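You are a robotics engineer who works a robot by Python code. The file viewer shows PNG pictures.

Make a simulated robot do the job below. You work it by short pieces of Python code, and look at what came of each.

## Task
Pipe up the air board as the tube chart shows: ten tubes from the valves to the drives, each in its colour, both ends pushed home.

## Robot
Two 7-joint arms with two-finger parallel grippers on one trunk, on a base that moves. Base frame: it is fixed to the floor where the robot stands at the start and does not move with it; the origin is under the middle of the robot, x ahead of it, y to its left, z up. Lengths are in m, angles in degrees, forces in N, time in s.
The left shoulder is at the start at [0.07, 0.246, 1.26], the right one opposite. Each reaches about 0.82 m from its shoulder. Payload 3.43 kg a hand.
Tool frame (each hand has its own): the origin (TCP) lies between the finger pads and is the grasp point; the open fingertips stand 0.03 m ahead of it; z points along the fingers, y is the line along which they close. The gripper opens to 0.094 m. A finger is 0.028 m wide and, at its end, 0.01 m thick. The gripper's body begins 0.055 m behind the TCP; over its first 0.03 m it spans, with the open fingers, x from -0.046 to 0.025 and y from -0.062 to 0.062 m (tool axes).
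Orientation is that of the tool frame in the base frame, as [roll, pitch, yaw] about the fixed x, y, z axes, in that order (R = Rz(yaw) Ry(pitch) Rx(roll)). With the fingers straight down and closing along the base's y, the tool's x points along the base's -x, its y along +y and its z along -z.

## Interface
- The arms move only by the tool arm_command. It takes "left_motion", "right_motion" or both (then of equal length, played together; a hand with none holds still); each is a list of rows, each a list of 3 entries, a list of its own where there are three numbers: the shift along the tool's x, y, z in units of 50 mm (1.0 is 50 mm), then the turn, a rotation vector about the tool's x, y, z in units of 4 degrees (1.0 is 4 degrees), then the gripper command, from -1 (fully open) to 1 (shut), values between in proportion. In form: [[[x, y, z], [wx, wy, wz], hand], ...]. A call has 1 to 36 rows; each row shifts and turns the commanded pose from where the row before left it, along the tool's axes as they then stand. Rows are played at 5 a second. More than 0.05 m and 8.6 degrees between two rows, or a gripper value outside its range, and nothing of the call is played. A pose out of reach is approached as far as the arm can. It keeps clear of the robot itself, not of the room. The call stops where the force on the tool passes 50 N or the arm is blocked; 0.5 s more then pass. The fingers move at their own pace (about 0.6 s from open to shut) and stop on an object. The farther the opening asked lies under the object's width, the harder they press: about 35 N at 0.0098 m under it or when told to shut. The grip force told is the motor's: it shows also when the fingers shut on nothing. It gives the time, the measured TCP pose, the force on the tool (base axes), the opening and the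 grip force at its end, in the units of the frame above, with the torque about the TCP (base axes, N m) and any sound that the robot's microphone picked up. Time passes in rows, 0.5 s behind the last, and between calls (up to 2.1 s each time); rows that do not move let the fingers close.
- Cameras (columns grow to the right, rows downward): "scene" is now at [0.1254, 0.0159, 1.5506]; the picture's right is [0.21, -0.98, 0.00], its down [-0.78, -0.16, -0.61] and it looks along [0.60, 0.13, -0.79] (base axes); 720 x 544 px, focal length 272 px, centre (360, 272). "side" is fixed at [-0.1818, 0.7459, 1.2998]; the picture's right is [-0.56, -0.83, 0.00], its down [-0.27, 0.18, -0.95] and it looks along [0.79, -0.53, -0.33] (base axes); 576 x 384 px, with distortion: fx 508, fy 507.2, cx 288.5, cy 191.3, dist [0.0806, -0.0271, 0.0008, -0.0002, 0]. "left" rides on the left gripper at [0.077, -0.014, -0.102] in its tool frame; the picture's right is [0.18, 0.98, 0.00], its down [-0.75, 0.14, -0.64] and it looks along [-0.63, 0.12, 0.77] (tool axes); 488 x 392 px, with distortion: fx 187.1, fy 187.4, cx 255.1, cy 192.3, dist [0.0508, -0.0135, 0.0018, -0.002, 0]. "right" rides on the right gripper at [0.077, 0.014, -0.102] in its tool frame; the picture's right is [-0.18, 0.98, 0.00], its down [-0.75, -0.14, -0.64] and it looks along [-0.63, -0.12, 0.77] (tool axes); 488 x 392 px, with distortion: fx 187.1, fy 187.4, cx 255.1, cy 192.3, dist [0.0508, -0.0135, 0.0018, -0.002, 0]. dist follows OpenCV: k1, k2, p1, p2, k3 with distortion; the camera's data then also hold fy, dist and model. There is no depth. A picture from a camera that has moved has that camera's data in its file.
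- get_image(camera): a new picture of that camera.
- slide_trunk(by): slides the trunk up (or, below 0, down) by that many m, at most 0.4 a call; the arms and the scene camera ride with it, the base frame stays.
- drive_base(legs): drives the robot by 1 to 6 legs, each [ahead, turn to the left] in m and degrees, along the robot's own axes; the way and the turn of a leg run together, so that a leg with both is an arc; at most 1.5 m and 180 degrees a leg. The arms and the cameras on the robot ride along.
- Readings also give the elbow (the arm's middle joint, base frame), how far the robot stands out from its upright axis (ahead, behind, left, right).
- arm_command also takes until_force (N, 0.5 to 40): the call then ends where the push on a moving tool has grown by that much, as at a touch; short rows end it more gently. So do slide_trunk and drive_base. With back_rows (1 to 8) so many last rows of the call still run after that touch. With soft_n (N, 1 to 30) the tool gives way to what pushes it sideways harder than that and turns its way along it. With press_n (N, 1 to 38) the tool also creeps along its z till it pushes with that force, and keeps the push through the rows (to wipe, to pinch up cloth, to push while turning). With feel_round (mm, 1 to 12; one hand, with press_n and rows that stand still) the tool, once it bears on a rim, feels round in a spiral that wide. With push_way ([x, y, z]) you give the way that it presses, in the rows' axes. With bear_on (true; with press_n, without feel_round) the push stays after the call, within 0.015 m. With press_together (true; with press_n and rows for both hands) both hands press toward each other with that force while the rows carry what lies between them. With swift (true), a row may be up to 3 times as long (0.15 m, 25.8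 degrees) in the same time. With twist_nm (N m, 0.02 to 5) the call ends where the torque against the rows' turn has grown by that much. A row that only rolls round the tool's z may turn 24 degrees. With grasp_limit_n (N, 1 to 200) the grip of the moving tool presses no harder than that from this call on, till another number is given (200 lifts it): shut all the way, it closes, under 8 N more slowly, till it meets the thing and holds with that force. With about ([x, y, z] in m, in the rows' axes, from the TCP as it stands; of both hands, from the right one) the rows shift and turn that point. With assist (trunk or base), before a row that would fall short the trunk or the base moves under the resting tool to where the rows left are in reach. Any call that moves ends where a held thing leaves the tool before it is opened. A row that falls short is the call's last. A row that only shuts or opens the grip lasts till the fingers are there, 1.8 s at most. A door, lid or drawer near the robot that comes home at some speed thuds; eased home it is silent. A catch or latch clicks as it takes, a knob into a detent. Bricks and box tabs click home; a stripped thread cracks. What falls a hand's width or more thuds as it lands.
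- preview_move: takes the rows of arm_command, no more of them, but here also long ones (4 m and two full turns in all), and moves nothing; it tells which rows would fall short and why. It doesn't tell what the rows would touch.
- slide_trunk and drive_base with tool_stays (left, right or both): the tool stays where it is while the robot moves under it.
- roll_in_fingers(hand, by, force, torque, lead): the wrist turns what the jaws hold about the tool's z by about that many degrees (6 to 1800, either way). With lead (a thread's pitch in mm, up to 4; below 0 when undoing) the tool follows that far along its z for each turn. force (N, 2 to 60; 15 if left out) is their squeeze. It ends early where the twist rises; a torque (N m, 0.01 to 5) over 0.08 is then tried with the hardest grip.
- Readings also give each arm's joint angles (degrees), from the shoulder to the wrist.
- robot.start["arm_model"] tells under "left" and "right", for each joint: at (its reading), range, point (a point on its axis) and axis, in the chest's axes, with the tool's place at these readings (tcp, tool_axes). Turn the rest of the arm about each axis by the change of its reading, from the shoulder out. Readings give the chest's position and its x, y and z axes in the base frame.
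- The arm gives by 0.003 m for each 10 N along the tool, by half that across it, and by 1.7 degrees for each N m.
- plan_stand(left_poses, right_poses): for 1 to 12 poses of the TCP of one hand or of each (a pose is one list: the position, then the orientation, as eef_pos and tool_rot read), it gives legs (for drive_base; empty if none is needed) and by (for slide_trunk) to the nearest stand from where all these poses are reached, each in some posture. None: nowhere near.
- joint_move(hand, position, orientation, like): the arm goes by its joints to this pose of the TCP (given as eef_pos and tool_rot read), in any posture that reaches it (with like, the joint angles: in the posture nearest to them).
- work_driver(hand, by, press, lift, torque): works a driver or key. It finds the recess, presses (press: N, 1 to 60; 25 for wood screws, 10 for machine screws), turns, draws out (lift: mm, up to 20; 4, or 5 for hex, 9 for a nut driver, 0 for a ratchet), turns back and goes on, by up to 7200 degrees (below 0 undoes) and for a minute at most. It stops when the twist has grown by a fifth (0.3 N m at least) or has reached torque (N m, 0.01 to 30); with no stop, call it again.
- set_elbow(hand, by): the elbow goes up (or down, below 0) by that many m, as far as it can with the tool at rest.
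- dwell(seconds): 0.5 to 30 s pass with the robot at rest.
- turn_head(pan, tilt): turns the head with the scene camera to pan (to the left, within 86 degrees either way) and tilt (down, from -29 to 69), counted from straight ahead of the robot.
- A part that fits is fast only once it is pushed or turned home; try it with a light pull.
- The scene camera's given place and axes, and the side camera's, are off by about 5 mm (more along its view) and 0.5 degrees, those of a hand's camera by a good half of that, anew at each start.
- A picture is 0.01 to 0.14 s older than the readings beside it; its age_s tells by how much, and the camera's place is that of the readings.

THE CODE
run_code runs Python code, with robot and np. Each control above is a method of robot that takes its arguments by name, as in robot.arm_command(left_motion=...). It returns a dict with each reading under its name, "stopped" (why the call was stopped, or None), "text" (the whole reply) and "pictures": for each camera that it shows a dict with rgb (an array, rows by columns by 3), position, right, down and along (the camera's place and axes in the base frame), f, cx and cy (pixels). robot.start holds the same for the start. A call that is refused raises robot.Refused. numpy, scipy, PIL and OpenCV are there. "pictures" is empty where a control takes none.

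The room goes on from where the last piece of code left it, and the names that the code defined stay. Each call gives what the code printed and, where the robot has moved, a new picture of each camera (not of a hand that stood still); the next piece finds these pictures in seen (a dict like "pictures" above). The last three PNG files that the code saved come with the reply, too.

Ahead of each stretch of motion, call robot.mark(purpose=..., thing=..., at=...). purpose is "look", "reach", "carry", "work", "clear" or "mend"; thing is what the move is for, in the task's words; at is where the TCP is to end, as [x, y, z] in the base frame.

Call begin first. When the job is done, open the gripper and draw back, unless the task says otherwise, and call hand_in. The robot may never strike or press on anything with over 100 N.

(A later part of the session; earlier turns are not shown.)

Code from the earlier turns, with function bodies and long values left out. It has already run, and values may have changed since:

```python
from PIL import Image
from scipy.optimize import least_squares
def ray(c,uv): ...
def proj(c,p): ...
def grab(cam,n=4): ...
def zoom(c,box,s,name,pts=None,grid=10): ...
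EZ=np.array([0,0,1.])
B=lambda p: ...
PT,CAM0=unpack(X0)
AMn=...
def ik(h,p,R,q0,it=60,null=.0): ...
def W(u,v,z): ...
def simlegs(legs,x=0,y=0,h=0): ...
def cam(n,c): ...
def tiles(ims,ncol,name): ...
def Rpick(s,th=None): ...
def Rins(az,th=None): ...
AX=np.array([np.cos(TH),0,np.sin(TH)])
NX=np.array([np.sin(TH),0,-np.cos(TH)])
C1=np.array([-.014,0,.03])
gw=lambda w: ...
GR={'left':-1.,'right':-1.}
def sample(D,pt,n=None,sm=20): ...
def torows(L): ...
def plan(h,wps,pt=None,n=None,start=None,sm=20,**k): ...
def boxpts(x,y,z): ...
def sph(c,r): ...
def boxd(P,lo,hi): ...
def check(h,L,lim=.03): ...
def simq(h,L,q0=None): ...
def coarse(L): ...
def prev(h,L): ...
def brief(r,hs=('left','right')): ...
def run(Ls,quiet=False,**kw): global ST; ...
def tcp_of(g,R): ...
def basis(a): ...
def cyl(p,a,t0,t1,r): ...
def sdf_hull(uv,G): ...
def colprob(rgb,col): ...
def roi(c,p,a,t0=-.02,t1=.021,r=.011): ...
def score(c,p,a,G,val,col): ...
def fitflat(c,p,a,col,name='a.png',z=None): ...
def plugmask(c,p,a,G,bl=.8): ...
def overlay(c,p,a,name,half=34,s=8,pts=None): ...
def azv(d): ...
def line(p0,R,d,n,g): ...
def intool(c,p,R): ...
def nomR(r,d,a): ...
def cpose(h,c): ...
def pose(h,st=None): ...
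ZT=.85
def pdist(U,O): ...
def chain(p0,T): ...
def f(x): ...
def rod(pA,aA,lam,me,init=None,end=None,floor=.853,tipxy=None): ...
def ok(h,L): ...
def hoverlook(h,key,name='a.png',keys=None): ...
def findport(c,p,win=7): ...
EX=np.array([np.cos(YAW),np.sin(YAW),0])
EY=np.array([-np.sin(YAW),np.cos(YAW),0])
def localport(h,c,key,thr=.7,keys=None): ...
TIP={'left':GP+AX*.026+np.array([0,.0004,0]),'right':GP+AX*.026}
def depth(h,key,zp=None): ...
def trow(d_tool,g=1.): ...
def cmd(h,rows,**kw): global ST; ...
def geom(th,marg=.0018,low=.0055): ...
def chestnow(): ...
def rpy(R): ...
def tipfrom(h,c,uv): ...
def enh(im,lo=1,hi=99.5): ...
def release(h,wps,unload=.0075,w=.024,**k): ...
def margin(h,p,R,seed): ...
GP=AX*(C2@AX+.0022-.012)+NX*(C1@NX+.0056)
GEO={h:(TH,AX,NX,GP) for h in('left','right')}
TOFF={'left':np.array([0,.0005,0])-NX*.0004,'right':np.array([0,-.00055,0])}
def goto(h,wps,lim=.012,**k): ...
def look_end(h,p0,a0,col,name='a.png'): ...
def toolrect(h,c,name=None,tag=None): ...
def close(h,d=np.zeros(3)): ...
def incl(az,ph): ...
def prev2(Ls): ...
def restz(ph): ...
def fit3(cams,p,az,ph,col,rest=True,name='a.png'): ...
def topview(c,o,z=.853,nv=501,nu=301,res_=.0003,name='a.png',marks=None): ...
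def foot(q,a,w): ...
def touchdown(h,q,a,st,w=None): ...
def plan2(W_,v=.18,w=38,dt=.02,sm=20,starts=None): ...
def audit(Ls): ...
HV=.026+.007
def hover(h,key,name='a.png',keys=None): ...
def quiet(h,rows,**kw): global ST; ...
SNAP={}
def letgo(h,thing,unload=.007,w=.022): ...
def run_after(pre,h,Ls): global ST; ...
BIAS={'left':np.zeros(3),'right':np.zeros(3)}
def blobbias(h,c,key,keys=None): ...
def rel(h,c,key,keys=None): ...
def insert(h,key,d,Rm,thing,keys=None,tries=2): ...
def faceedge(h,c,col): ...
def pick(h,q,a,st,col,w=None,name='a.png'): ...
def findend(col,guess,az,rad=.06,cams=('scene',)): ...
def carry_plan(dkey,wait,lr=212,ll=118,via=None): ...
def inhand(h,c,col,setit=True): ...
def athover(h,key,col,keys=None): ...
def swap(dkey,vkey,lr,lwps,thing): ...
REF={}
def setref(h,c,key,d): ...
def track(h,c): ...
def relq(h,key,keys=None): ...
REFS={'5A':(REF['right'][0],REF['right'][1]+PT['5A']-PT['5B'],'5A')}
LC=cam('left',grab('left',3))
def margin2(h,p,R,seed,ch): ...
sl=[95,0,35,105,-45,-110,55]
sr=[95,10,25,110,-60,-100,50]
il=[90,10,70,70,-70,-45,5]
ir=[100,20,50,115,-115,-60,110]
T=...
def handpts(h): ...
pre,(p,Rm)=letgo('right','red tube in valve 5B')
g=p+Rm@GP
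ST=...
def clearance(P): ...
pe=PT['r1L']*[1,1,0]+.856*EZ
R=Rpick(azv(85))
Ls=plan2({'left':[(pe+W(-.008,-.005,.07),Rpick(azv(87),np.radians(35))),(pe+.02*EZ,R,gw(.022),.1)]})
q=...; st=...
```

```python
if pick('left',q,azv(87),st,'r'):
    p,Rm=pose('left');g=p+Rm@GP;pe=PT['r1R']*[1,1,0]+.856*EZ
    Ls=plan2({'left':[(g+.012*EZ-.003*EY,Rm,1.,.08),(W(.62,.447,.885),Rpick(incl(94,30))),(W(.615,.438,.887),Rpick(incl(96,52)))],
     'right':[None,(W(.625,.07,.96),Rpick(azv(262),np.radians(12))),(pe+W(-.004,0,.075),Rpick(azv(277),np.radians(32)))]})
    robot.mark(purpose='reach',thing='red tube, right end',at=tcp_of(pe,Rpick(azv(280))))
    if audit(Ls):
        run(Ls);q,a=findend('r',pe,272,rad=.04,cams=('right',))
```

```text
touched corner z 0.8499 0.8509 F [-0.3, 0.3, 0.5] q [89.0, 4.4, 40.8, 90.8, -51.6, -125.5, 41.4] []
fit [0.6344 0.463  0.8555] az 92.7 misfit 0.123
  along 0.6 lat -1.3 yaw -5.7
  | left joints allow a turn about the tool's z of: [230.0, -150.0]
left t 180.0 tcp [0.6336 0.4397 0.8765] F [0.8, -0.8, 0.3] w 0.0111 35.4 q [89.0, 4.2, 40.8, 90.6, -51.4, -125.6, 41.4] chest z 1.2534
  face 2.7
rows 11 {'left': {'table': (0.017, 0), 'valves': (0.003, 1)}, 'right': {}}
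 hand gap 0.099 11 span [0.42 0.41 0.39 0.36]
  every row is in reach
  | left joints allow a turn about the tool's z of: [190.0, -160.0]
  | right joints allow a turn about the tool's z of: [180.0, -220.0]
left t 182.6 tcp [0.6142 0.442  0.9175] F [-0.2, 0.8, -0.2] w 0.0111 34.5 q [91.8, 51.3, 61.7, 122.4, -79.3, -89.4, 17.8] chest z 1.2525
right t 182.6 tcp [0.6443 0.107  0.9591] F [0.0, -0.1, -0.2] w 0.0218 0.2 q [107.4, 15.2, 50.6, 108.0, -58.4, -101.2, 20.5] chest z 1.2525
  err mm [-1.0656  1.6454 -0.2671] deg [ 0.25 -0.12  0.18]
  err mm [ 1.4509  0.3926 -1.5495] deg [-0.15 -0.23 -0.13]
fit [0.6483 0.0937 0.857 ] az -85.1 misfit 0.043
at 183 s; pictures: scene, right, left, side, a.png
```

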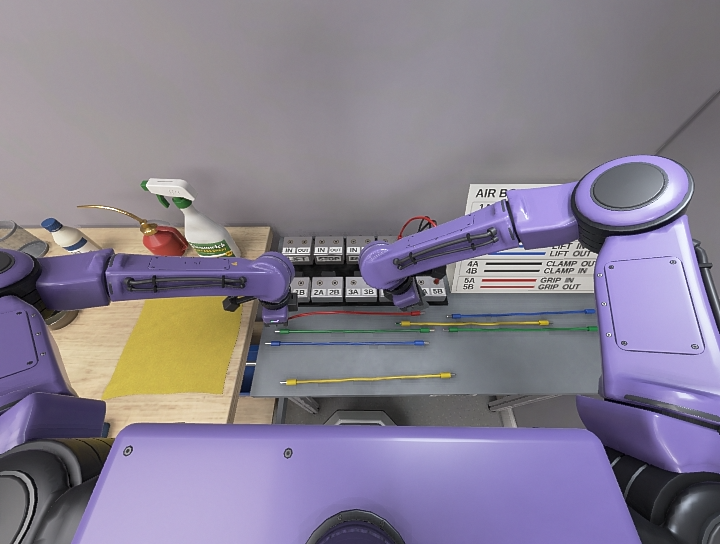

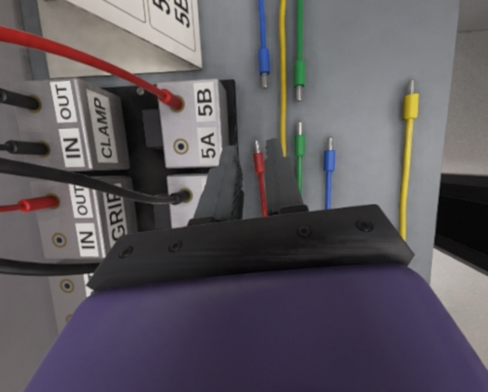

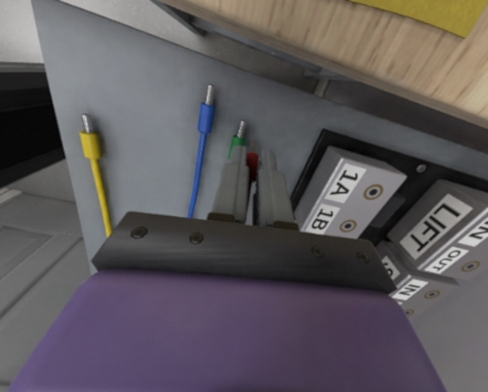

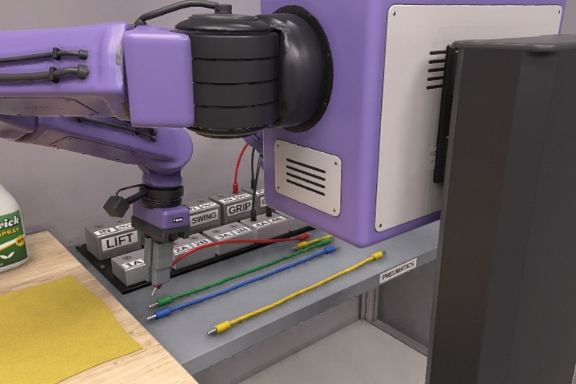

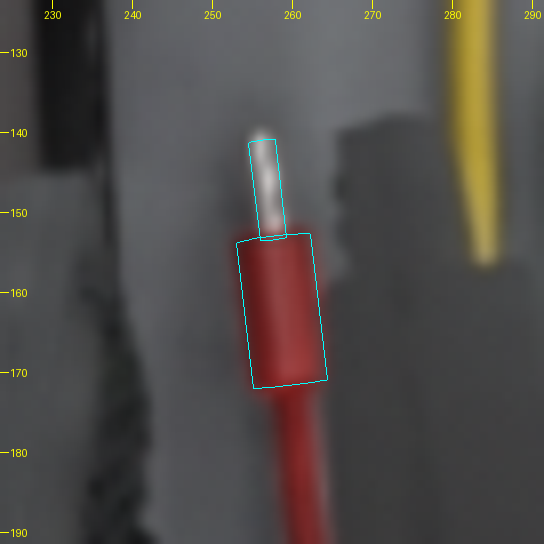

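```python
R=Rpick(azv(281));pe=q*[1,1,0]+.856*EZ
print(check('right',[(pe-R@GP,R,0)]))
Ls=plan2({'right':[(pe+.018*EZ,R,gw(.019),.1)]})
if audit(Ls):
    run(Ls);q,a,st=look_end('right',pe,azv(275),'r')
    RC=cam('right',grab('right',2));topview(RC,q,marks=foot(q,azv(281),.019),name='b.png')
```

```text
{'table': (0.018, 0), 'valves': (0.003, 0)}
rows 6 {'right': {'valves': (0.012, 6)}}
  every row is in reach
  | right joints allow a turn about the tool's z of: [60.0, -230.0]
right t 184.2 tcp [0.6421 0.1203 0.8965] F [0.6, 0.4, -0.1] w 0.0198 0.0 q [96.3, -13.3, 35.7, 86.5, -47.5, -116.0, 30.8] chest z 1.2526
  err mm [-0.9081  2.8284  0.844 ] deg [0.18 0.08 0.09]
fit [0.6495 0.0922 0.856 ] az -84.0 misfit 0.045
  along 4.9 lat -1.2 n -18.7 yaw 5.1
at 184 s; pictures: scene, right, side, a.png, b.png
```

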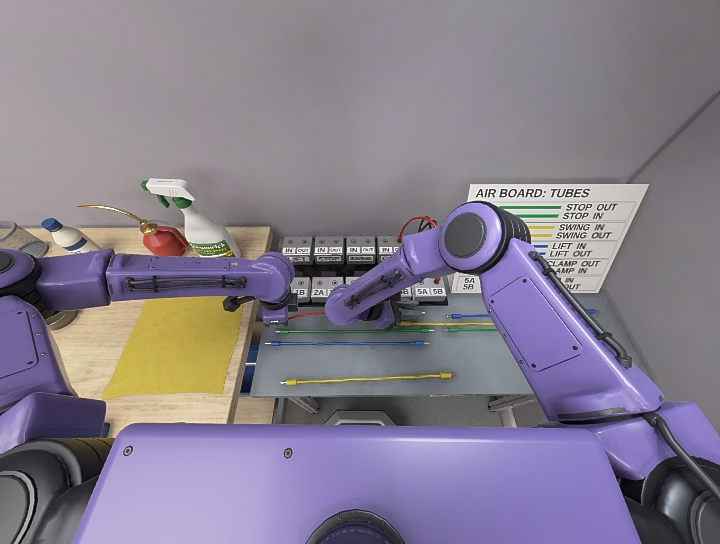

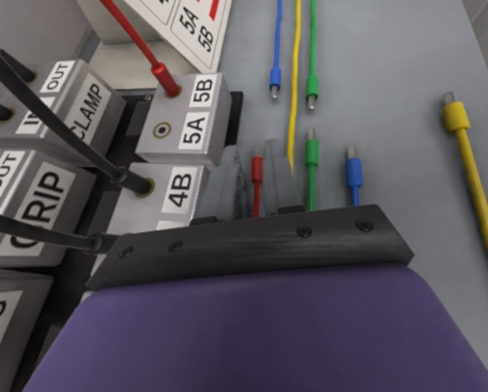

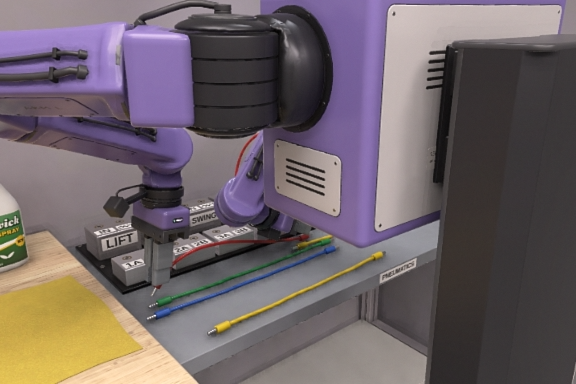

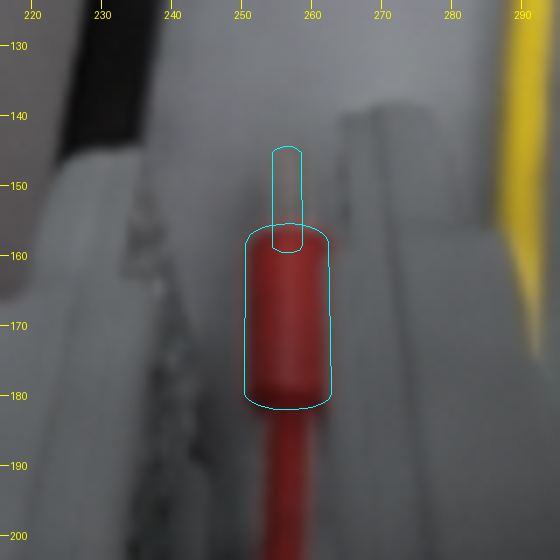

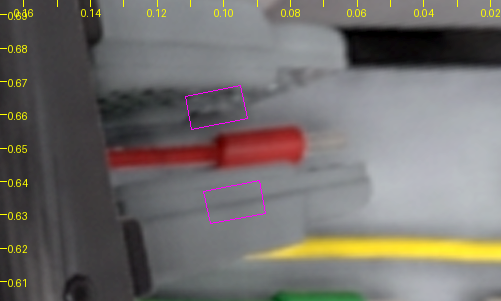

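```python
def pick(h,q,a,st,col,w=None,name='a.png',fwd=.0007):
    touchdown(h,q+a*fwd,a,st,w)
    c=grab(h,3);cc=cam(h,c);p,Rm=cpose(h,c);m0=toolrect(h,c)
    q2,a2=fitflat(cc,q,a,col,name=None,z=(p+Rm@GP)[2]);e=Rm.T@(q2-p)-GP-TOFF[h]
    print('  along',round(e@AX*1e3,1),'lat',round(e[1]*1e3,1),'yaw',round(np.degrees(np.arcsin(a2@Rm[:,1])),1))
    if abs(e@AX)>.005 or abs(e[1])>.004 or (p+Rm@C1)[2]>.8522: Image.fromarray(m0).save(name);print('NOT CLOSED');return False
    d=np.zeros(3)
    if not -.0014<e@AX<.0009: d=AX*(e@AX+.0004)+NX*.0002
    if not close(h,d): return False
    c=grab(h,3);tiles([m0,toolrect(h,c)],1,name);f=faceedge(h,c,col);print('  face',round(f*1e3,2))
    TIP[h]=GP+AX*(.0255+f)+TOFF[h];return True
got=pick('right',q,azv(283),st,'r')
if got:
    pd_,b,gl,Rl,gr,Rr=carry_plan('GRIP IN',None)
    Ls=plan2({'right':[(gr+W(-.008,.006,.028),Rr,1.,.08),(W(.62,.11,.96),Rins(262,np.radians(88))),(W(.635,.09,1.025),Rins(230)),(W(.665,.07,1.025),Rins(205)),(W(.675,.07,1.01),Rins(195)),None],
     'left':[(gl+.015*EZ-.008*EY,Rl),(W(.67,.39,.97),Rins(100,np.radians(75))),(W(.75,.32,1.03),Rins(110)),(W(.855,.215,1.02),Rins(118)),(pd_+EZ*.054,Rins(118),1.,.1),(pd_+EZ*(HV+.003),Rins(118),1.,.05)]})
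    okk=audit(Ls)
```

```text
touched corner z 0.8497 0.8497 F [-0.3, -0.2, 0.4] q [93.7, -12.6, 34.8, 85.6, -51.5, -115.0, 30.0] []
fit [0.6473 0.0903 0.8553] az -83.4 misfit 0.114
  along -1.5 lat 1.7 yaw 6.3
  | right joints allow a turn about the tool's z of: [60.0, -230.0]
right t 187.7 tcp [0.644  0.1144 0.8773] F [0.4, 0.4, 0.0] w 0.0112 34.7 q [93.6, -12.8, 34.8, 85.4, -51.4, -115.1, 30.0] chest z 1.2495
  face 0.0
rows 28 {'right': {'table': (0.018, 0), 'valves': (0.005, 0)}, 'left': {}}
 hand gap 0.052 3 span [0.35 0.34 0.32 0.3  0.28 0.27 0.25 0.24 0.22 0.22]
  every row is in reach
at 188 s; pictures: scene, right, side, a.png
```

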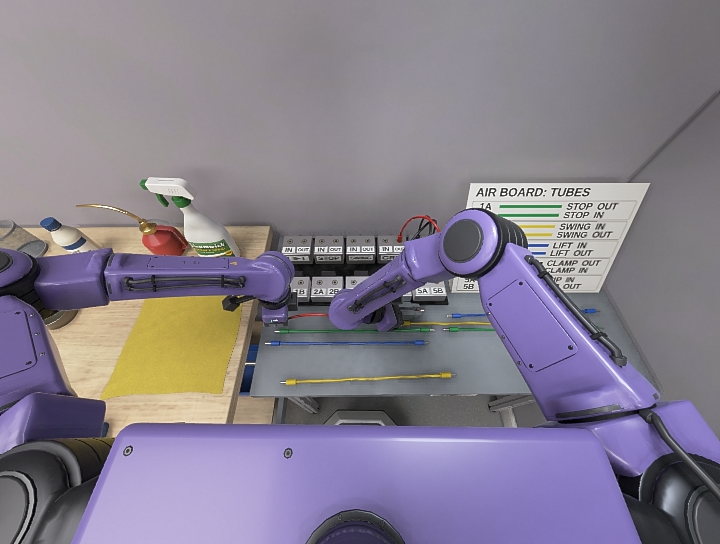

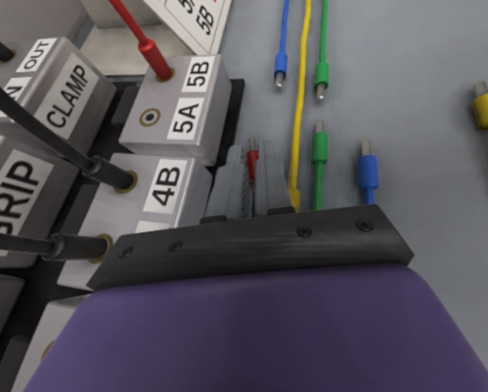

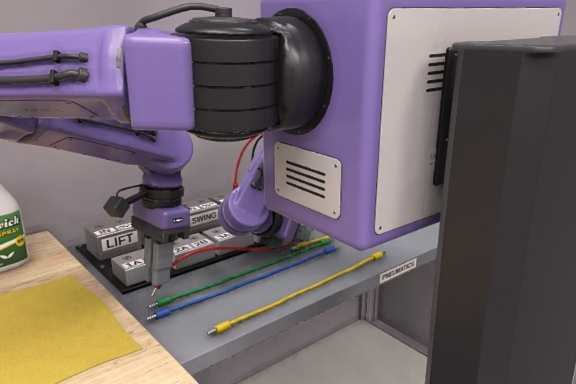

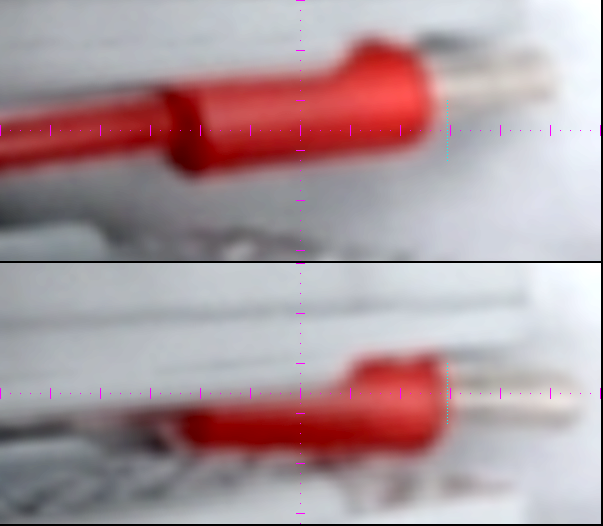

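```python
def athover(h,key,col,keys=None):
    c=grab(h,4);inhand(h,c,col);lat=TIP[h][1]-TOFF[h][1];TIP[h]=TIP[h]-np.array([0,lat*.6,0])
    blobbias(h,c,key,keys);c,d,Rm=hover(h,key,keys=keys);setref(h,c,key,d);return c,d,Rm
robot.mark(purpose='carry',thing='second red tube to GRIP IN and valve 5A',at=tcp_of(pd_+.012*EZ,Rins(118)))
run(Ls);c,d,Rm=athover('left','GRIP IN','r')
```

```text
| left joints allow a turn about the tool's z of: [180.0, -230.0]
  | right joints allow a turn about the tool's z of: [80.0, -260.0]
right t 193.7 tcp [0.6536 0.0653 1.0322] F [-0.8, 0.3, 0.3] w 0.0112 35.1 q [112.1, 65.7, 56.7, 139.3, -103.1, -70.4, 85.7] chest z 1.248
left t 193.7 tcp [0.846  0.1879 0.9697] F [-0.3, 1.5, -1.1] w 0.0111 35.1 q [83.8, 11.5, 79.2, 64.4, -70.6, -54.9, 4.6] chest z 1.248
  err mm [-1.5419  0.4094 -2.4974] deg [-0.21 -0.04  0.38]
  err mm [-0.3966 -0.0378  0.1084] deg [ 0.05  0.12 -0.24]
  in hand: face 2.6 lat -0.3
  blob bias mm [-0.0667 -0.1148  0.0787]
  ports used ['5A', 'SWING IN', 'SWING OUT'] shift [ 0.4574  0.1409 -0.3944] res 0.4
  port minus tip (u,v,z) mm [ 0.44  0.23 -8.28]  lateral 0.51  toward camera -0.01
at 194 s; pictures: scene, right, left, side, a.png
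```

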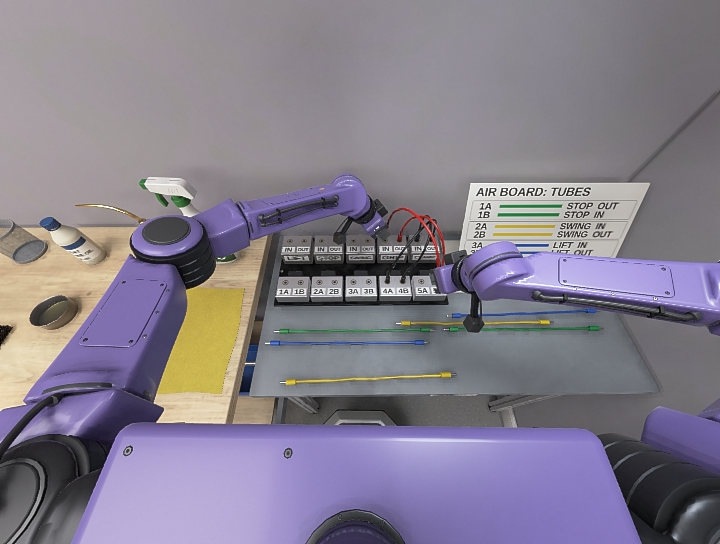

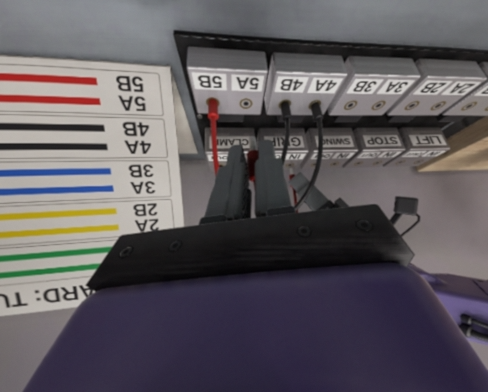

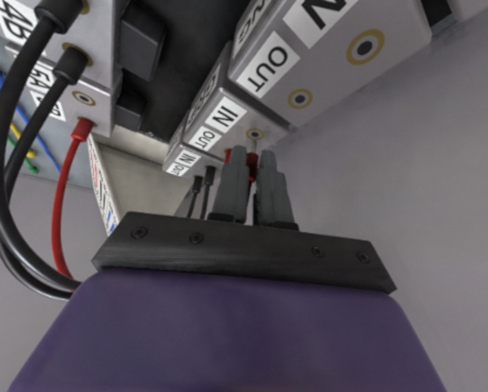

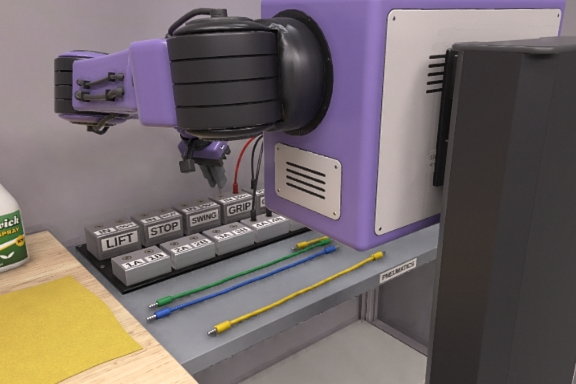

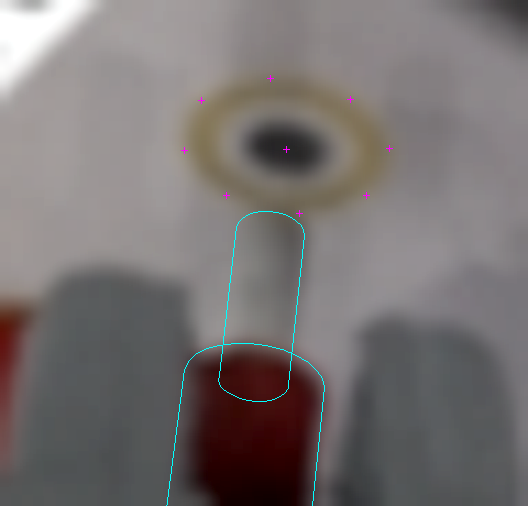

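```python
if insert('left','GRIP IN',d,Rm,'second red tube into GRIP IN'):
    pe=PT['y1L']*[1,1,0]+.856*EZ
    if swap('GRIP IN','5A',188,[(W(.84,.28,1.0),Rins(115)),(W(.68,.38,1.0),Rins(100,np.radians(90))),(W(.56,.40,.96),Rpick(EY,np.radians(22))),(pe+W(.02,0,.06),Rpick(EY,np.radians(45)))],'second red tube'):
        c,d,Rm=athover('right','5A','r')
        REF['right']=REFS['5A'];BIAS['right']=np.zeros(3);dt_,mf=track('right',c)
```

```text
left done F [1.0, -1.6, 3.3] []
ports used ['SWING IN', 'SWING OUT']   lateral -0.23  toward camera 1.42 z 8.4
  tracked: lateral -0.07 toward camera 1.2 z 8.11 n 7170 misfit 0.12
   left done F [1.1, -0.7, 18.3] ['heard: snap']
ports used ['SWING IN', 'SWING OUT']   lateral -0.25  toward camera 1.46 z 15.15
  tracked: lateral -0.14 toward camera 1.32 z 14.92 n 6613 misfit 0.14
rows 19 {'left': {}, 'right': {}}
 hand gap 0.123 18 span [0.23 0.22 0.26 0.27 0.32 0.37 0.41]
  every row is in reach
  | left joints allow a turn about the tool's z of: [260.0, -100.0]
  | right joints allow a turn about the tool's z of: [80.0, -340.0]
left t 203.2 tcp [0.4968 0.393  0.948 ] F [-0.4, 0.4, 0.5] w 0.0219 0.0 q [107.6, 1.7, 47.4, 122.8, -43.0, -106.5, 53.3] chest z 1.2481
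right t 203.2 tcp [0.7094 0.0713 0.9494] F [-0.2, -0.1, 1.0] w 0.0112 35.5 q [98.5, 52.4, 56.4, 122.7, -116.0, -63.8, 96.5] chest z 1.2481
  in hand: face 0.2 lat -0.7
  blob bias mm [0.0073 0.0897 0.0124]
  ports used ['3B', '5A'] shift [-0.1136 -0.3135 -1.3998] res 0.9
  port minus tip (u,v,z) mm [ -1.86   1.1  -10.6 ]  lateral 1.33  toward camera 1.69
  tracked: lateral 1.51 toward camera 1.96 z -10.35 n 7619 misfit 0.33
at 203 s; pictures: scene, right, left, side, a.png
```

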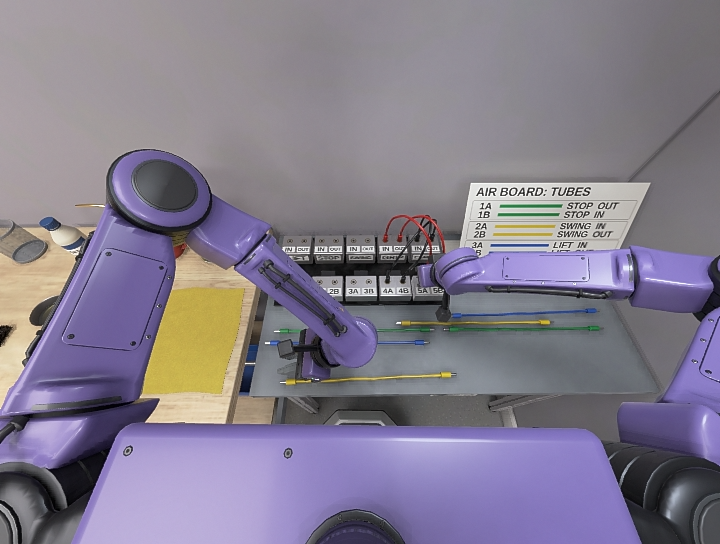

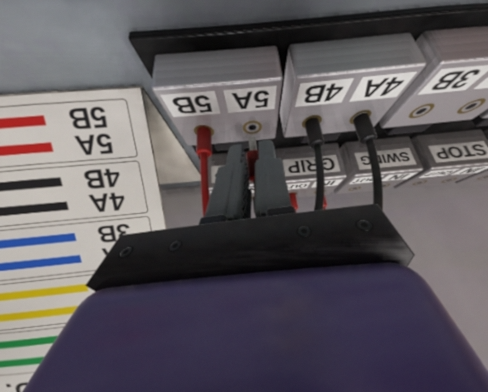

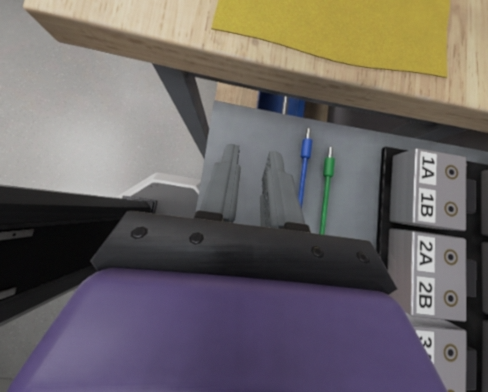

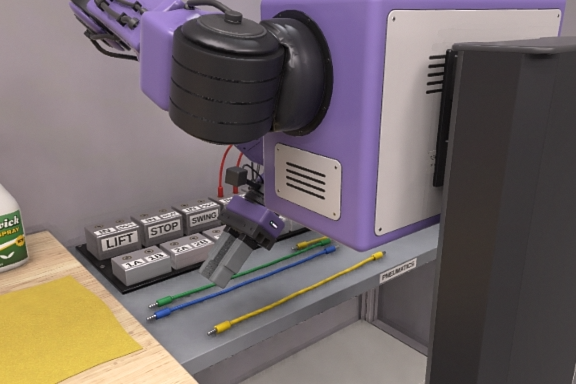

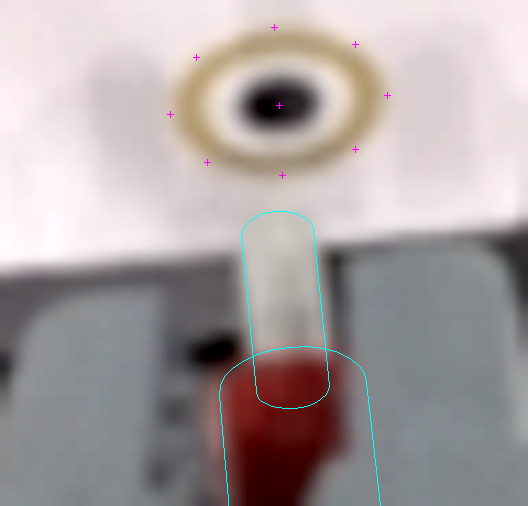

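```python
d=(d+dt_)/2;setref('right',c,'5A',d)
print(insert('right','5A',d,Rm,'second red tube into valve 5A'))
```

```text
right done F [0.0, -1.0, 0.5] []
ports used ['3B']   lateral -1.14  toward camera 1.74 z -2.26
  tracked: lateral 0.54 toward camera 0.14 z -3.21 n 7028 misfit 0.13
   right stop F [0.2, 0.4, 1.9] []
ports used ['3B']   lateral -1.6  toward camera 0.45 z 0.82
  tracked: lateral -0.6 toward camera -0.39 z 0.3 n 6973 misfit 0.17
   right stop F [1.2, 1.1, 2.6] []
ports used ['3B']   lateral -0.97  toward camera 0.8 z 0.98
  tracked: lateral -0.0 toward camera -0.15 z 0.43 n 6905 misfit 0.15
False
at 208 s; pictures: scene, right, side
```

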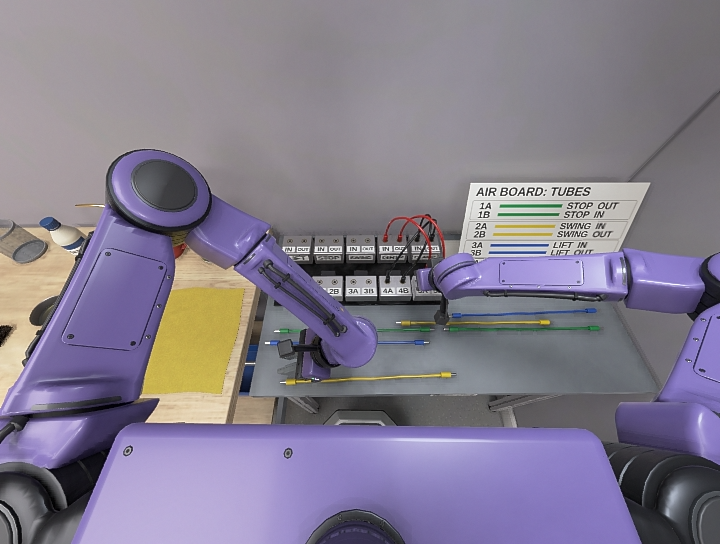

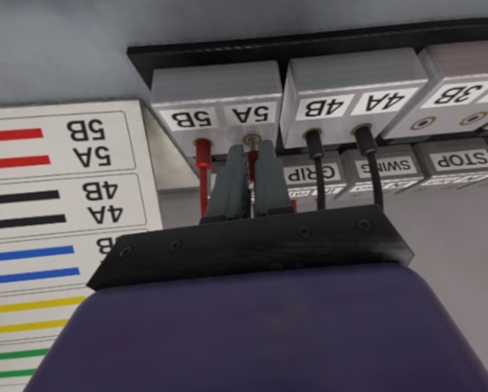

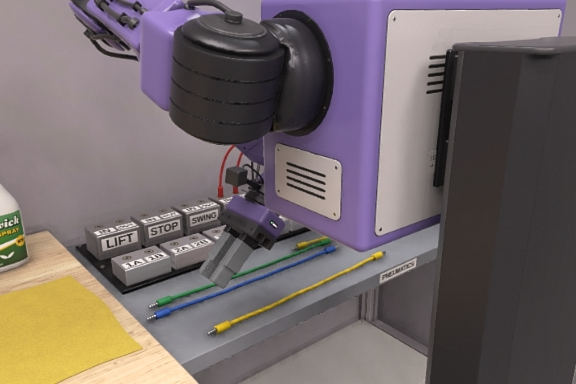

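```python
cprev=c;c=grab('right',8);cc=cam('right',c);p,Rm=cpose('right',c);d,mf=track('right',c);t=p+Rm@TIP['right']
a1=enh(zoom(c,(236,126,268,160),20,None,grid=5,pts=proj(cc,np.array([t,t+d]))))
a2=enh(zoom(cprev,(236,126,268,160),20,None,grid=5))
tiles([np.array(a1),np.array(a2)],2,'a.png');print(ST['right_wrist_torque'])
```

```text
tracked: lateral -0.0 toward camera -0.15 z 0.43 n 6905 misfit 0.15
[0.01, -0.09, -0.01]
at 208 s; pictures: a.png
```

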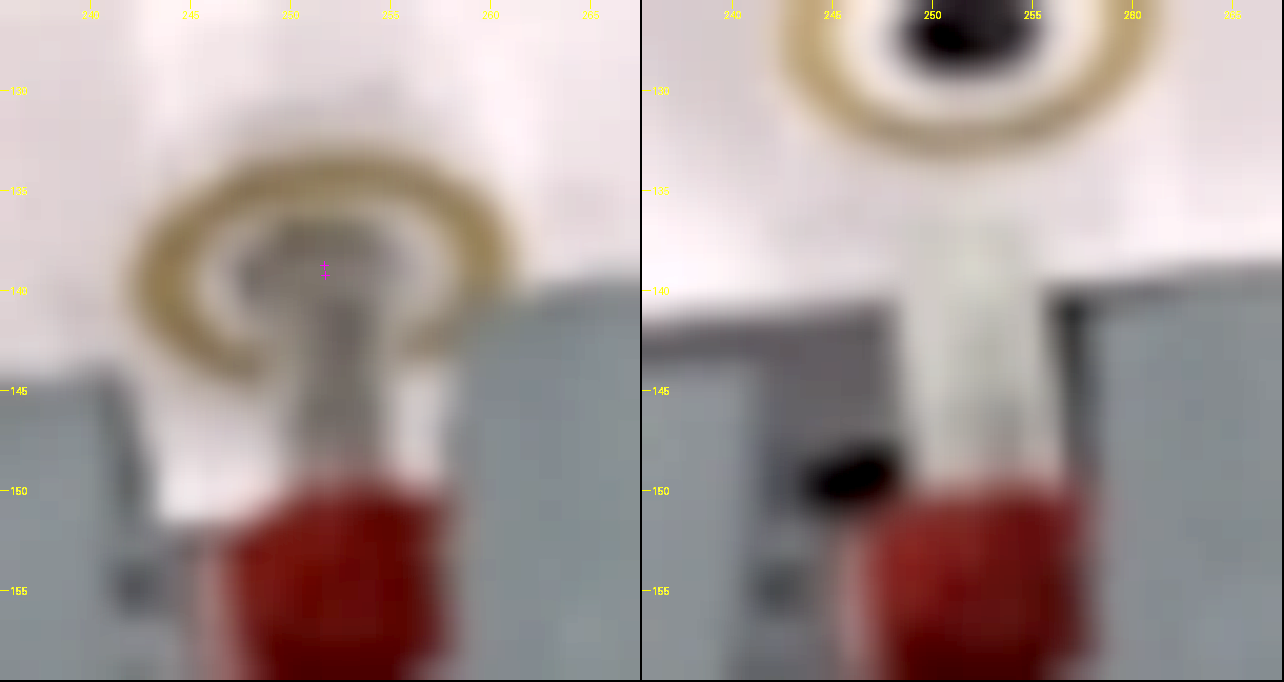

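```python
def insert(h,key,d,Rm,thing,keys=None,tries=2,onrim=False):
    A_=GEO[h][1];p,_=pose(h);robot.mark(purpose='work',thing=thing,at=(p+d-.014*EZ).round(4).tolist())
    if np.linalg.norm(d[:2])>.0007 and d[2]<-.0045:
        m=Rm.T@(d+.0035*EZ);quiet(h,[trow(m*.5),trow(m*.35),trow(m*.15)]);d,Rm=relq(h,key,keys)
    for k in range(tries):
        if onrim and abs(d[2])<.0012:
            s=(NX-AX*.7)*d[2]/.7*.9;TIP[h]=TIP[h]+s;d=d-Rm@s;print('  tip model moved',round(s@NX*1e3,2))
        dn=-d[2]+.010;n=int(np.ceil(dn/.0015));up=EZ*max(0,d[2]+(.0015 if onrim else .0005))
        quiet(h,[trow(Rm.T@(d*[1,1,0]+up))]+[trow(Rm.T@((-EZ*dn-up)/n))]*n,until_force=9);d,Rm=relq(h,key,keys)
        if d[2]>.003: break
        onrim=True
    else: return False
    quiet(h,[trow(np.zeros(3))]*7,press_n=20,push_way=A_.tolist());SNAP[key]='snap' in ST['text'];d,Rm=relq(h,key,keys)
    return SNAP[key]
print(insert('right','5A',d,Rm,'second red tube into valve 5A',tries=1,onrim=True))
```

```text
tip model moved 0.56
   right stop F [1.0, -0.8, 1.2] []
ports used ['3B']   lateral -0.52  toward camera 0.89 z 0.45
  tracked: lateral 0.19 toward camera 0.14 z 0.39 n 6905 misfit 0.14
False
at 210 s; pictures: scene, side
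```

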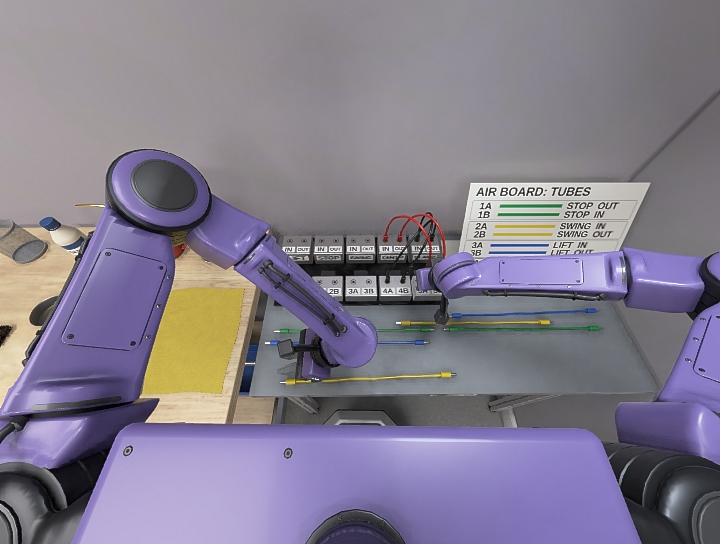

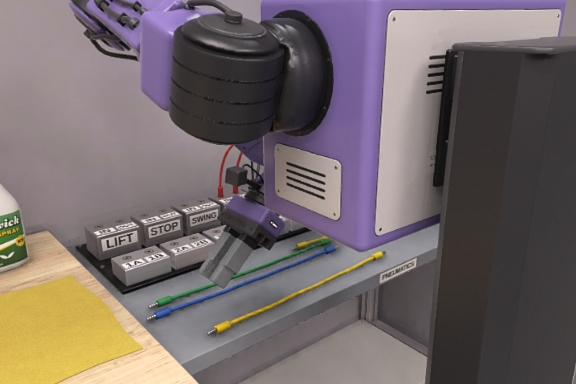

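```python
c2=grab('right',8);cc=cam('right',c2);p,Rm=cpose('right',c2);d,mf=track('right',c2);t=p+Rm@TIP['right']
for x in(cprev,c,c2): inhand('right',x,'r',False)
a1=enh(zoom(c2,(234,126,270,200),12,None,grid=5,pts=proj(cc,np.array([t,t+d]))))
a2=enh(zoom(cprev,(234,126,270,200),12,None,grid=5))
a3=enh(zoom(REFS['5A'][0],(234,126,270,200),12,None,grid=5))
tiles([np.array(a1),np.array(a2),np.array(a3)],3,'a.png');print(ST['right_wrist_torque'],B(Rm@AX),[l for l in ST['text'].split('\n') if 'stopped' in l])
```

```text
tracked: lateral 0.19 toward camera 0.14 z 0.39 n 6905 misfit 0.14
  in hand: face 0.3 lat -0.8
  in hand: face 0.1 lat -0.7
  in hand: face 0.2 lat -0.8
[-0.01, -0.07, -0.03] [ 0.0014 -0.0007 -1.    ] ["stopped in row 6 (right hand): the force on the tool changed by as much as was asked; the commanded pose now lies on the row's line, as far along as the tool got"]
at 210 s; pictures: a.png
```

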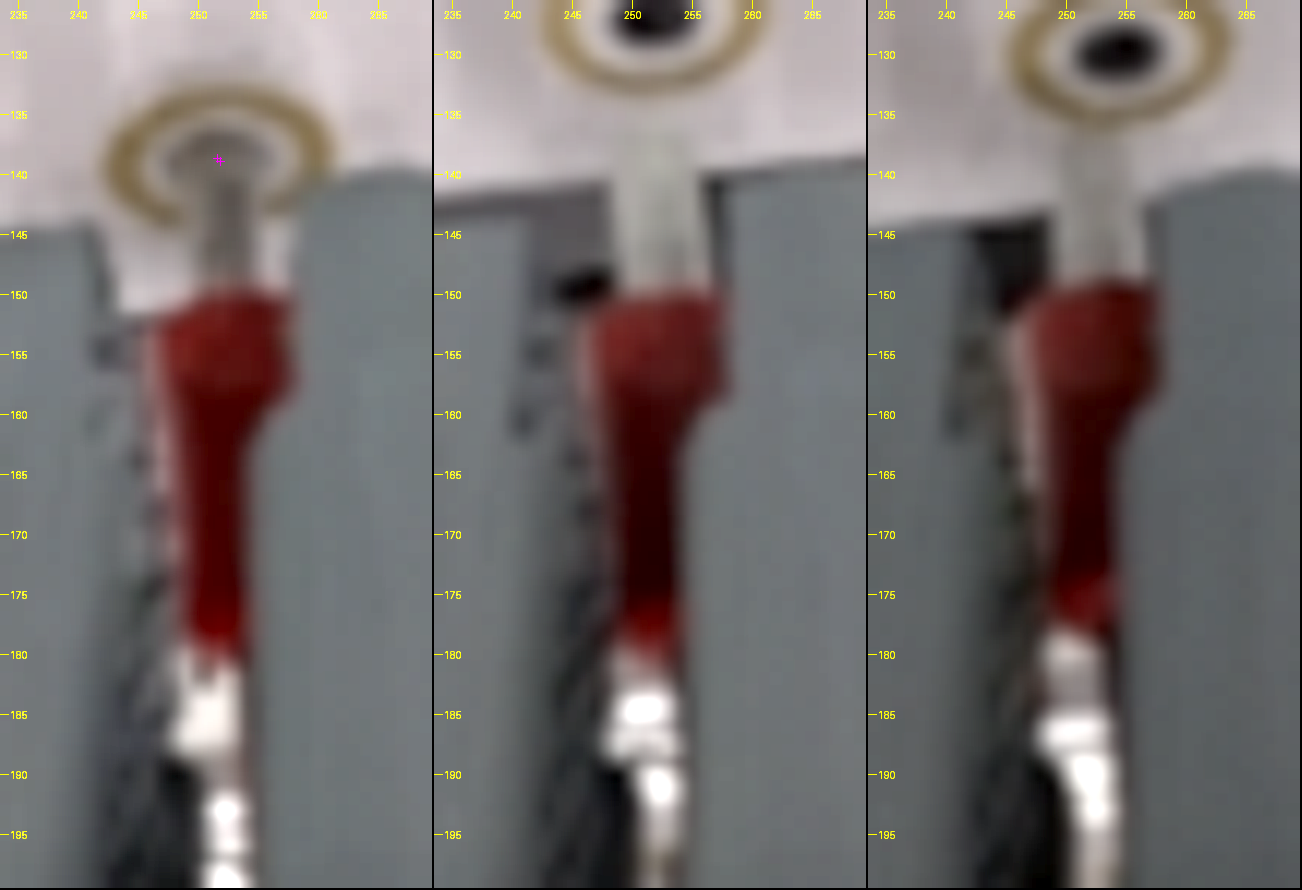

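```python
quiet('right',[trow(np.zeros(3))]*5,press_n=15,push_way=AX.tolist());print(ST['right_wrist_torque'])
c2=grab('right',4);d,mf=track('right',c2);inhand('right',c2,'r',False)
```

```text
right done F [4.1, -0.6, 8.3] []
[0.09, -0.34, -0.04]
  tracked: lateral 0.29 toward camera 1.49 z 9.03 n 6275 misfit 0.19
  in hand: face -0.4 lat -0.4
at 211 s; pictures: scene, right, side
```

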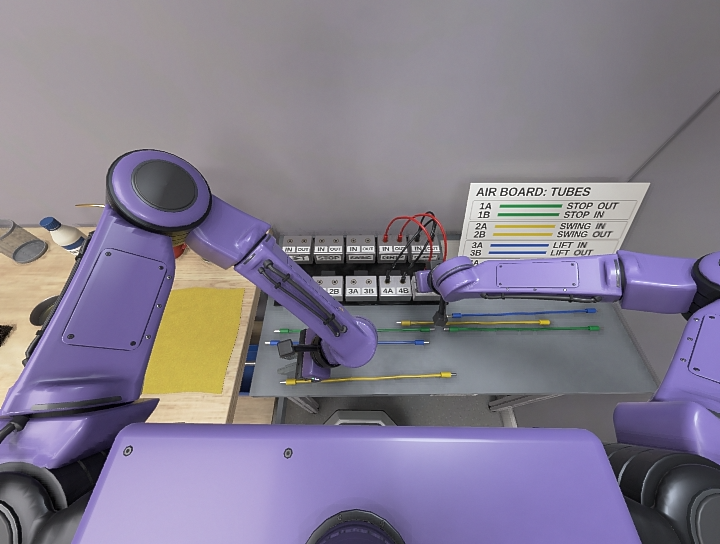

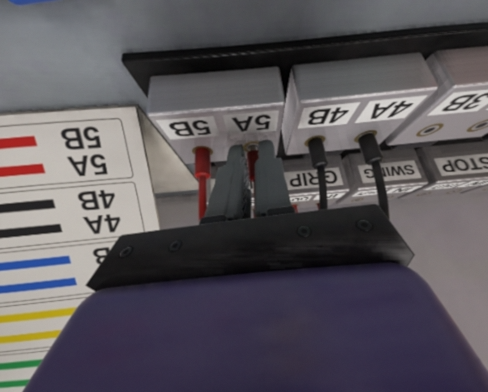

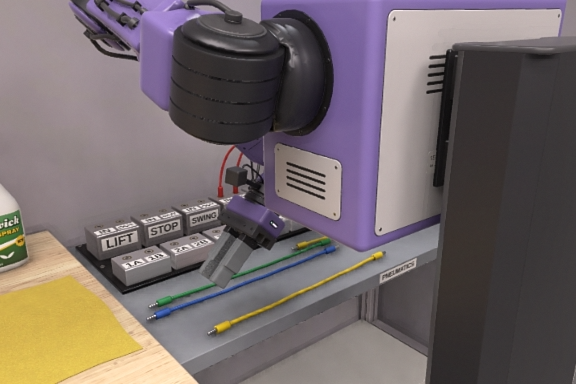

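```python
p,Rm=cpose('right',c2)
quiet('right',[trow(-NX*.0006)]+[trow(np.zeros(3))]*6,press_n=20,push_way=AX.tolist());SNAP['5A']='snap' in ST['text']
c2=grab('right',4);d,mf=track('right',c2);inhand('right',c2,'r',False);print(SNAP)
```

```text
right done F [0.2, -2.0, 19.7] ['heard: snap']
  tracked: lateral 0.31 toward camera 1.37 z 14.53 n 5718 misfit 0.2
  in hand: face 1.0 lat -1.0
{'CLAMP IN': True, '4B': True, 'GRIP OUT': True, '5B': True, 'GRIP IN': True, '5A': True}
at 213 s; pictures: scene, right, side
```

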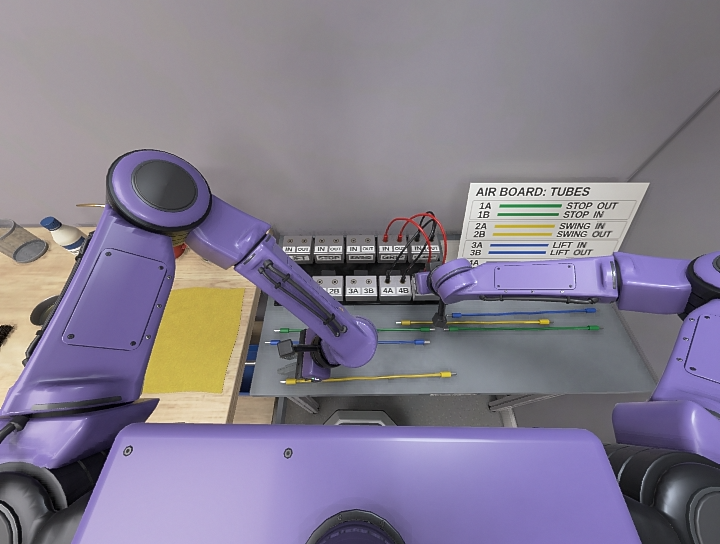

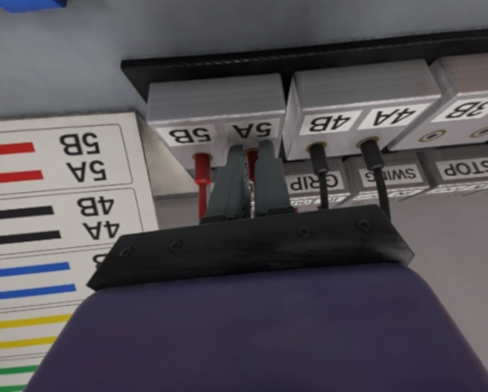

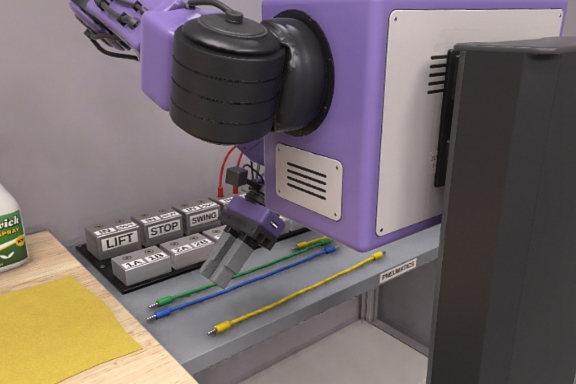

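```python
SNAP['CLAMP OUT']=SNAP['4A']=True
pre,(p,Rm)=letgo('right','second red tube in valve 5A');GR['right']=gw(.022);g=p+Rm@GP
pe=PT['y1L']*[1,1,0]+.856*EZ;R=Rpick(azv(91))
Ls=plan2({'right':[(g-Rm[:,2]*.035,Rm,None,.1),(W(.62,.02,.975),Rins(230,np.radians(85))),(W(.58,.01,.965),Rins(255,np.radians(100)))],'left':[None,(pe+W(.006,0,.035),Rpick(azv(91),np.radians(55)),gw(.024)),(pe+.018*EZ,R,None,.08)]})
if audit(Ls):
    robot.mark(purpose='reach',thing='near yellow tube, left end',at=tcp_of(pe,R))
    run_after(pre,'right',Ls);q,a,st=look_end('left',pe,azv(91),'y')
```

```text
rows 15 {'right': {}, 'left': {}}
 hand gap 0.11 2 span [0.41 0.4  0.41 0.42 0.42 0.42]
  every row is in reach
  | left joints allow a turn about the tool's z of: [270.0, -40.0]
  | right joints allow a turn about the tool's z of: [240.0, -200.0]
right t 216.7 tcp [0.5811 0.0089 0.9982] F [-0.8, -0.5, 0.5] w 0.022 0.0 q [118.7, 59.4, 49.2, 132.5, -61.3, -94.8, 20.2] chest z 1.2424
left t 216.7 tcp [0.4752 0.3857 0.8971] F [-0.8, 0.4, 0.2] w 0.0233 0.1 q [96.9, -12.7, 40.4, 109.3, -33.7, -114.1, 60.5] chest z 1.2424
fit [0.4743 0.4091 0.856 ] az 92.0 misfit 0.043
  along -0.3 lat -2.3 n -18.6 yaw -1.0
at 217 s; pictures: scene, right, left, side, a.png
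```

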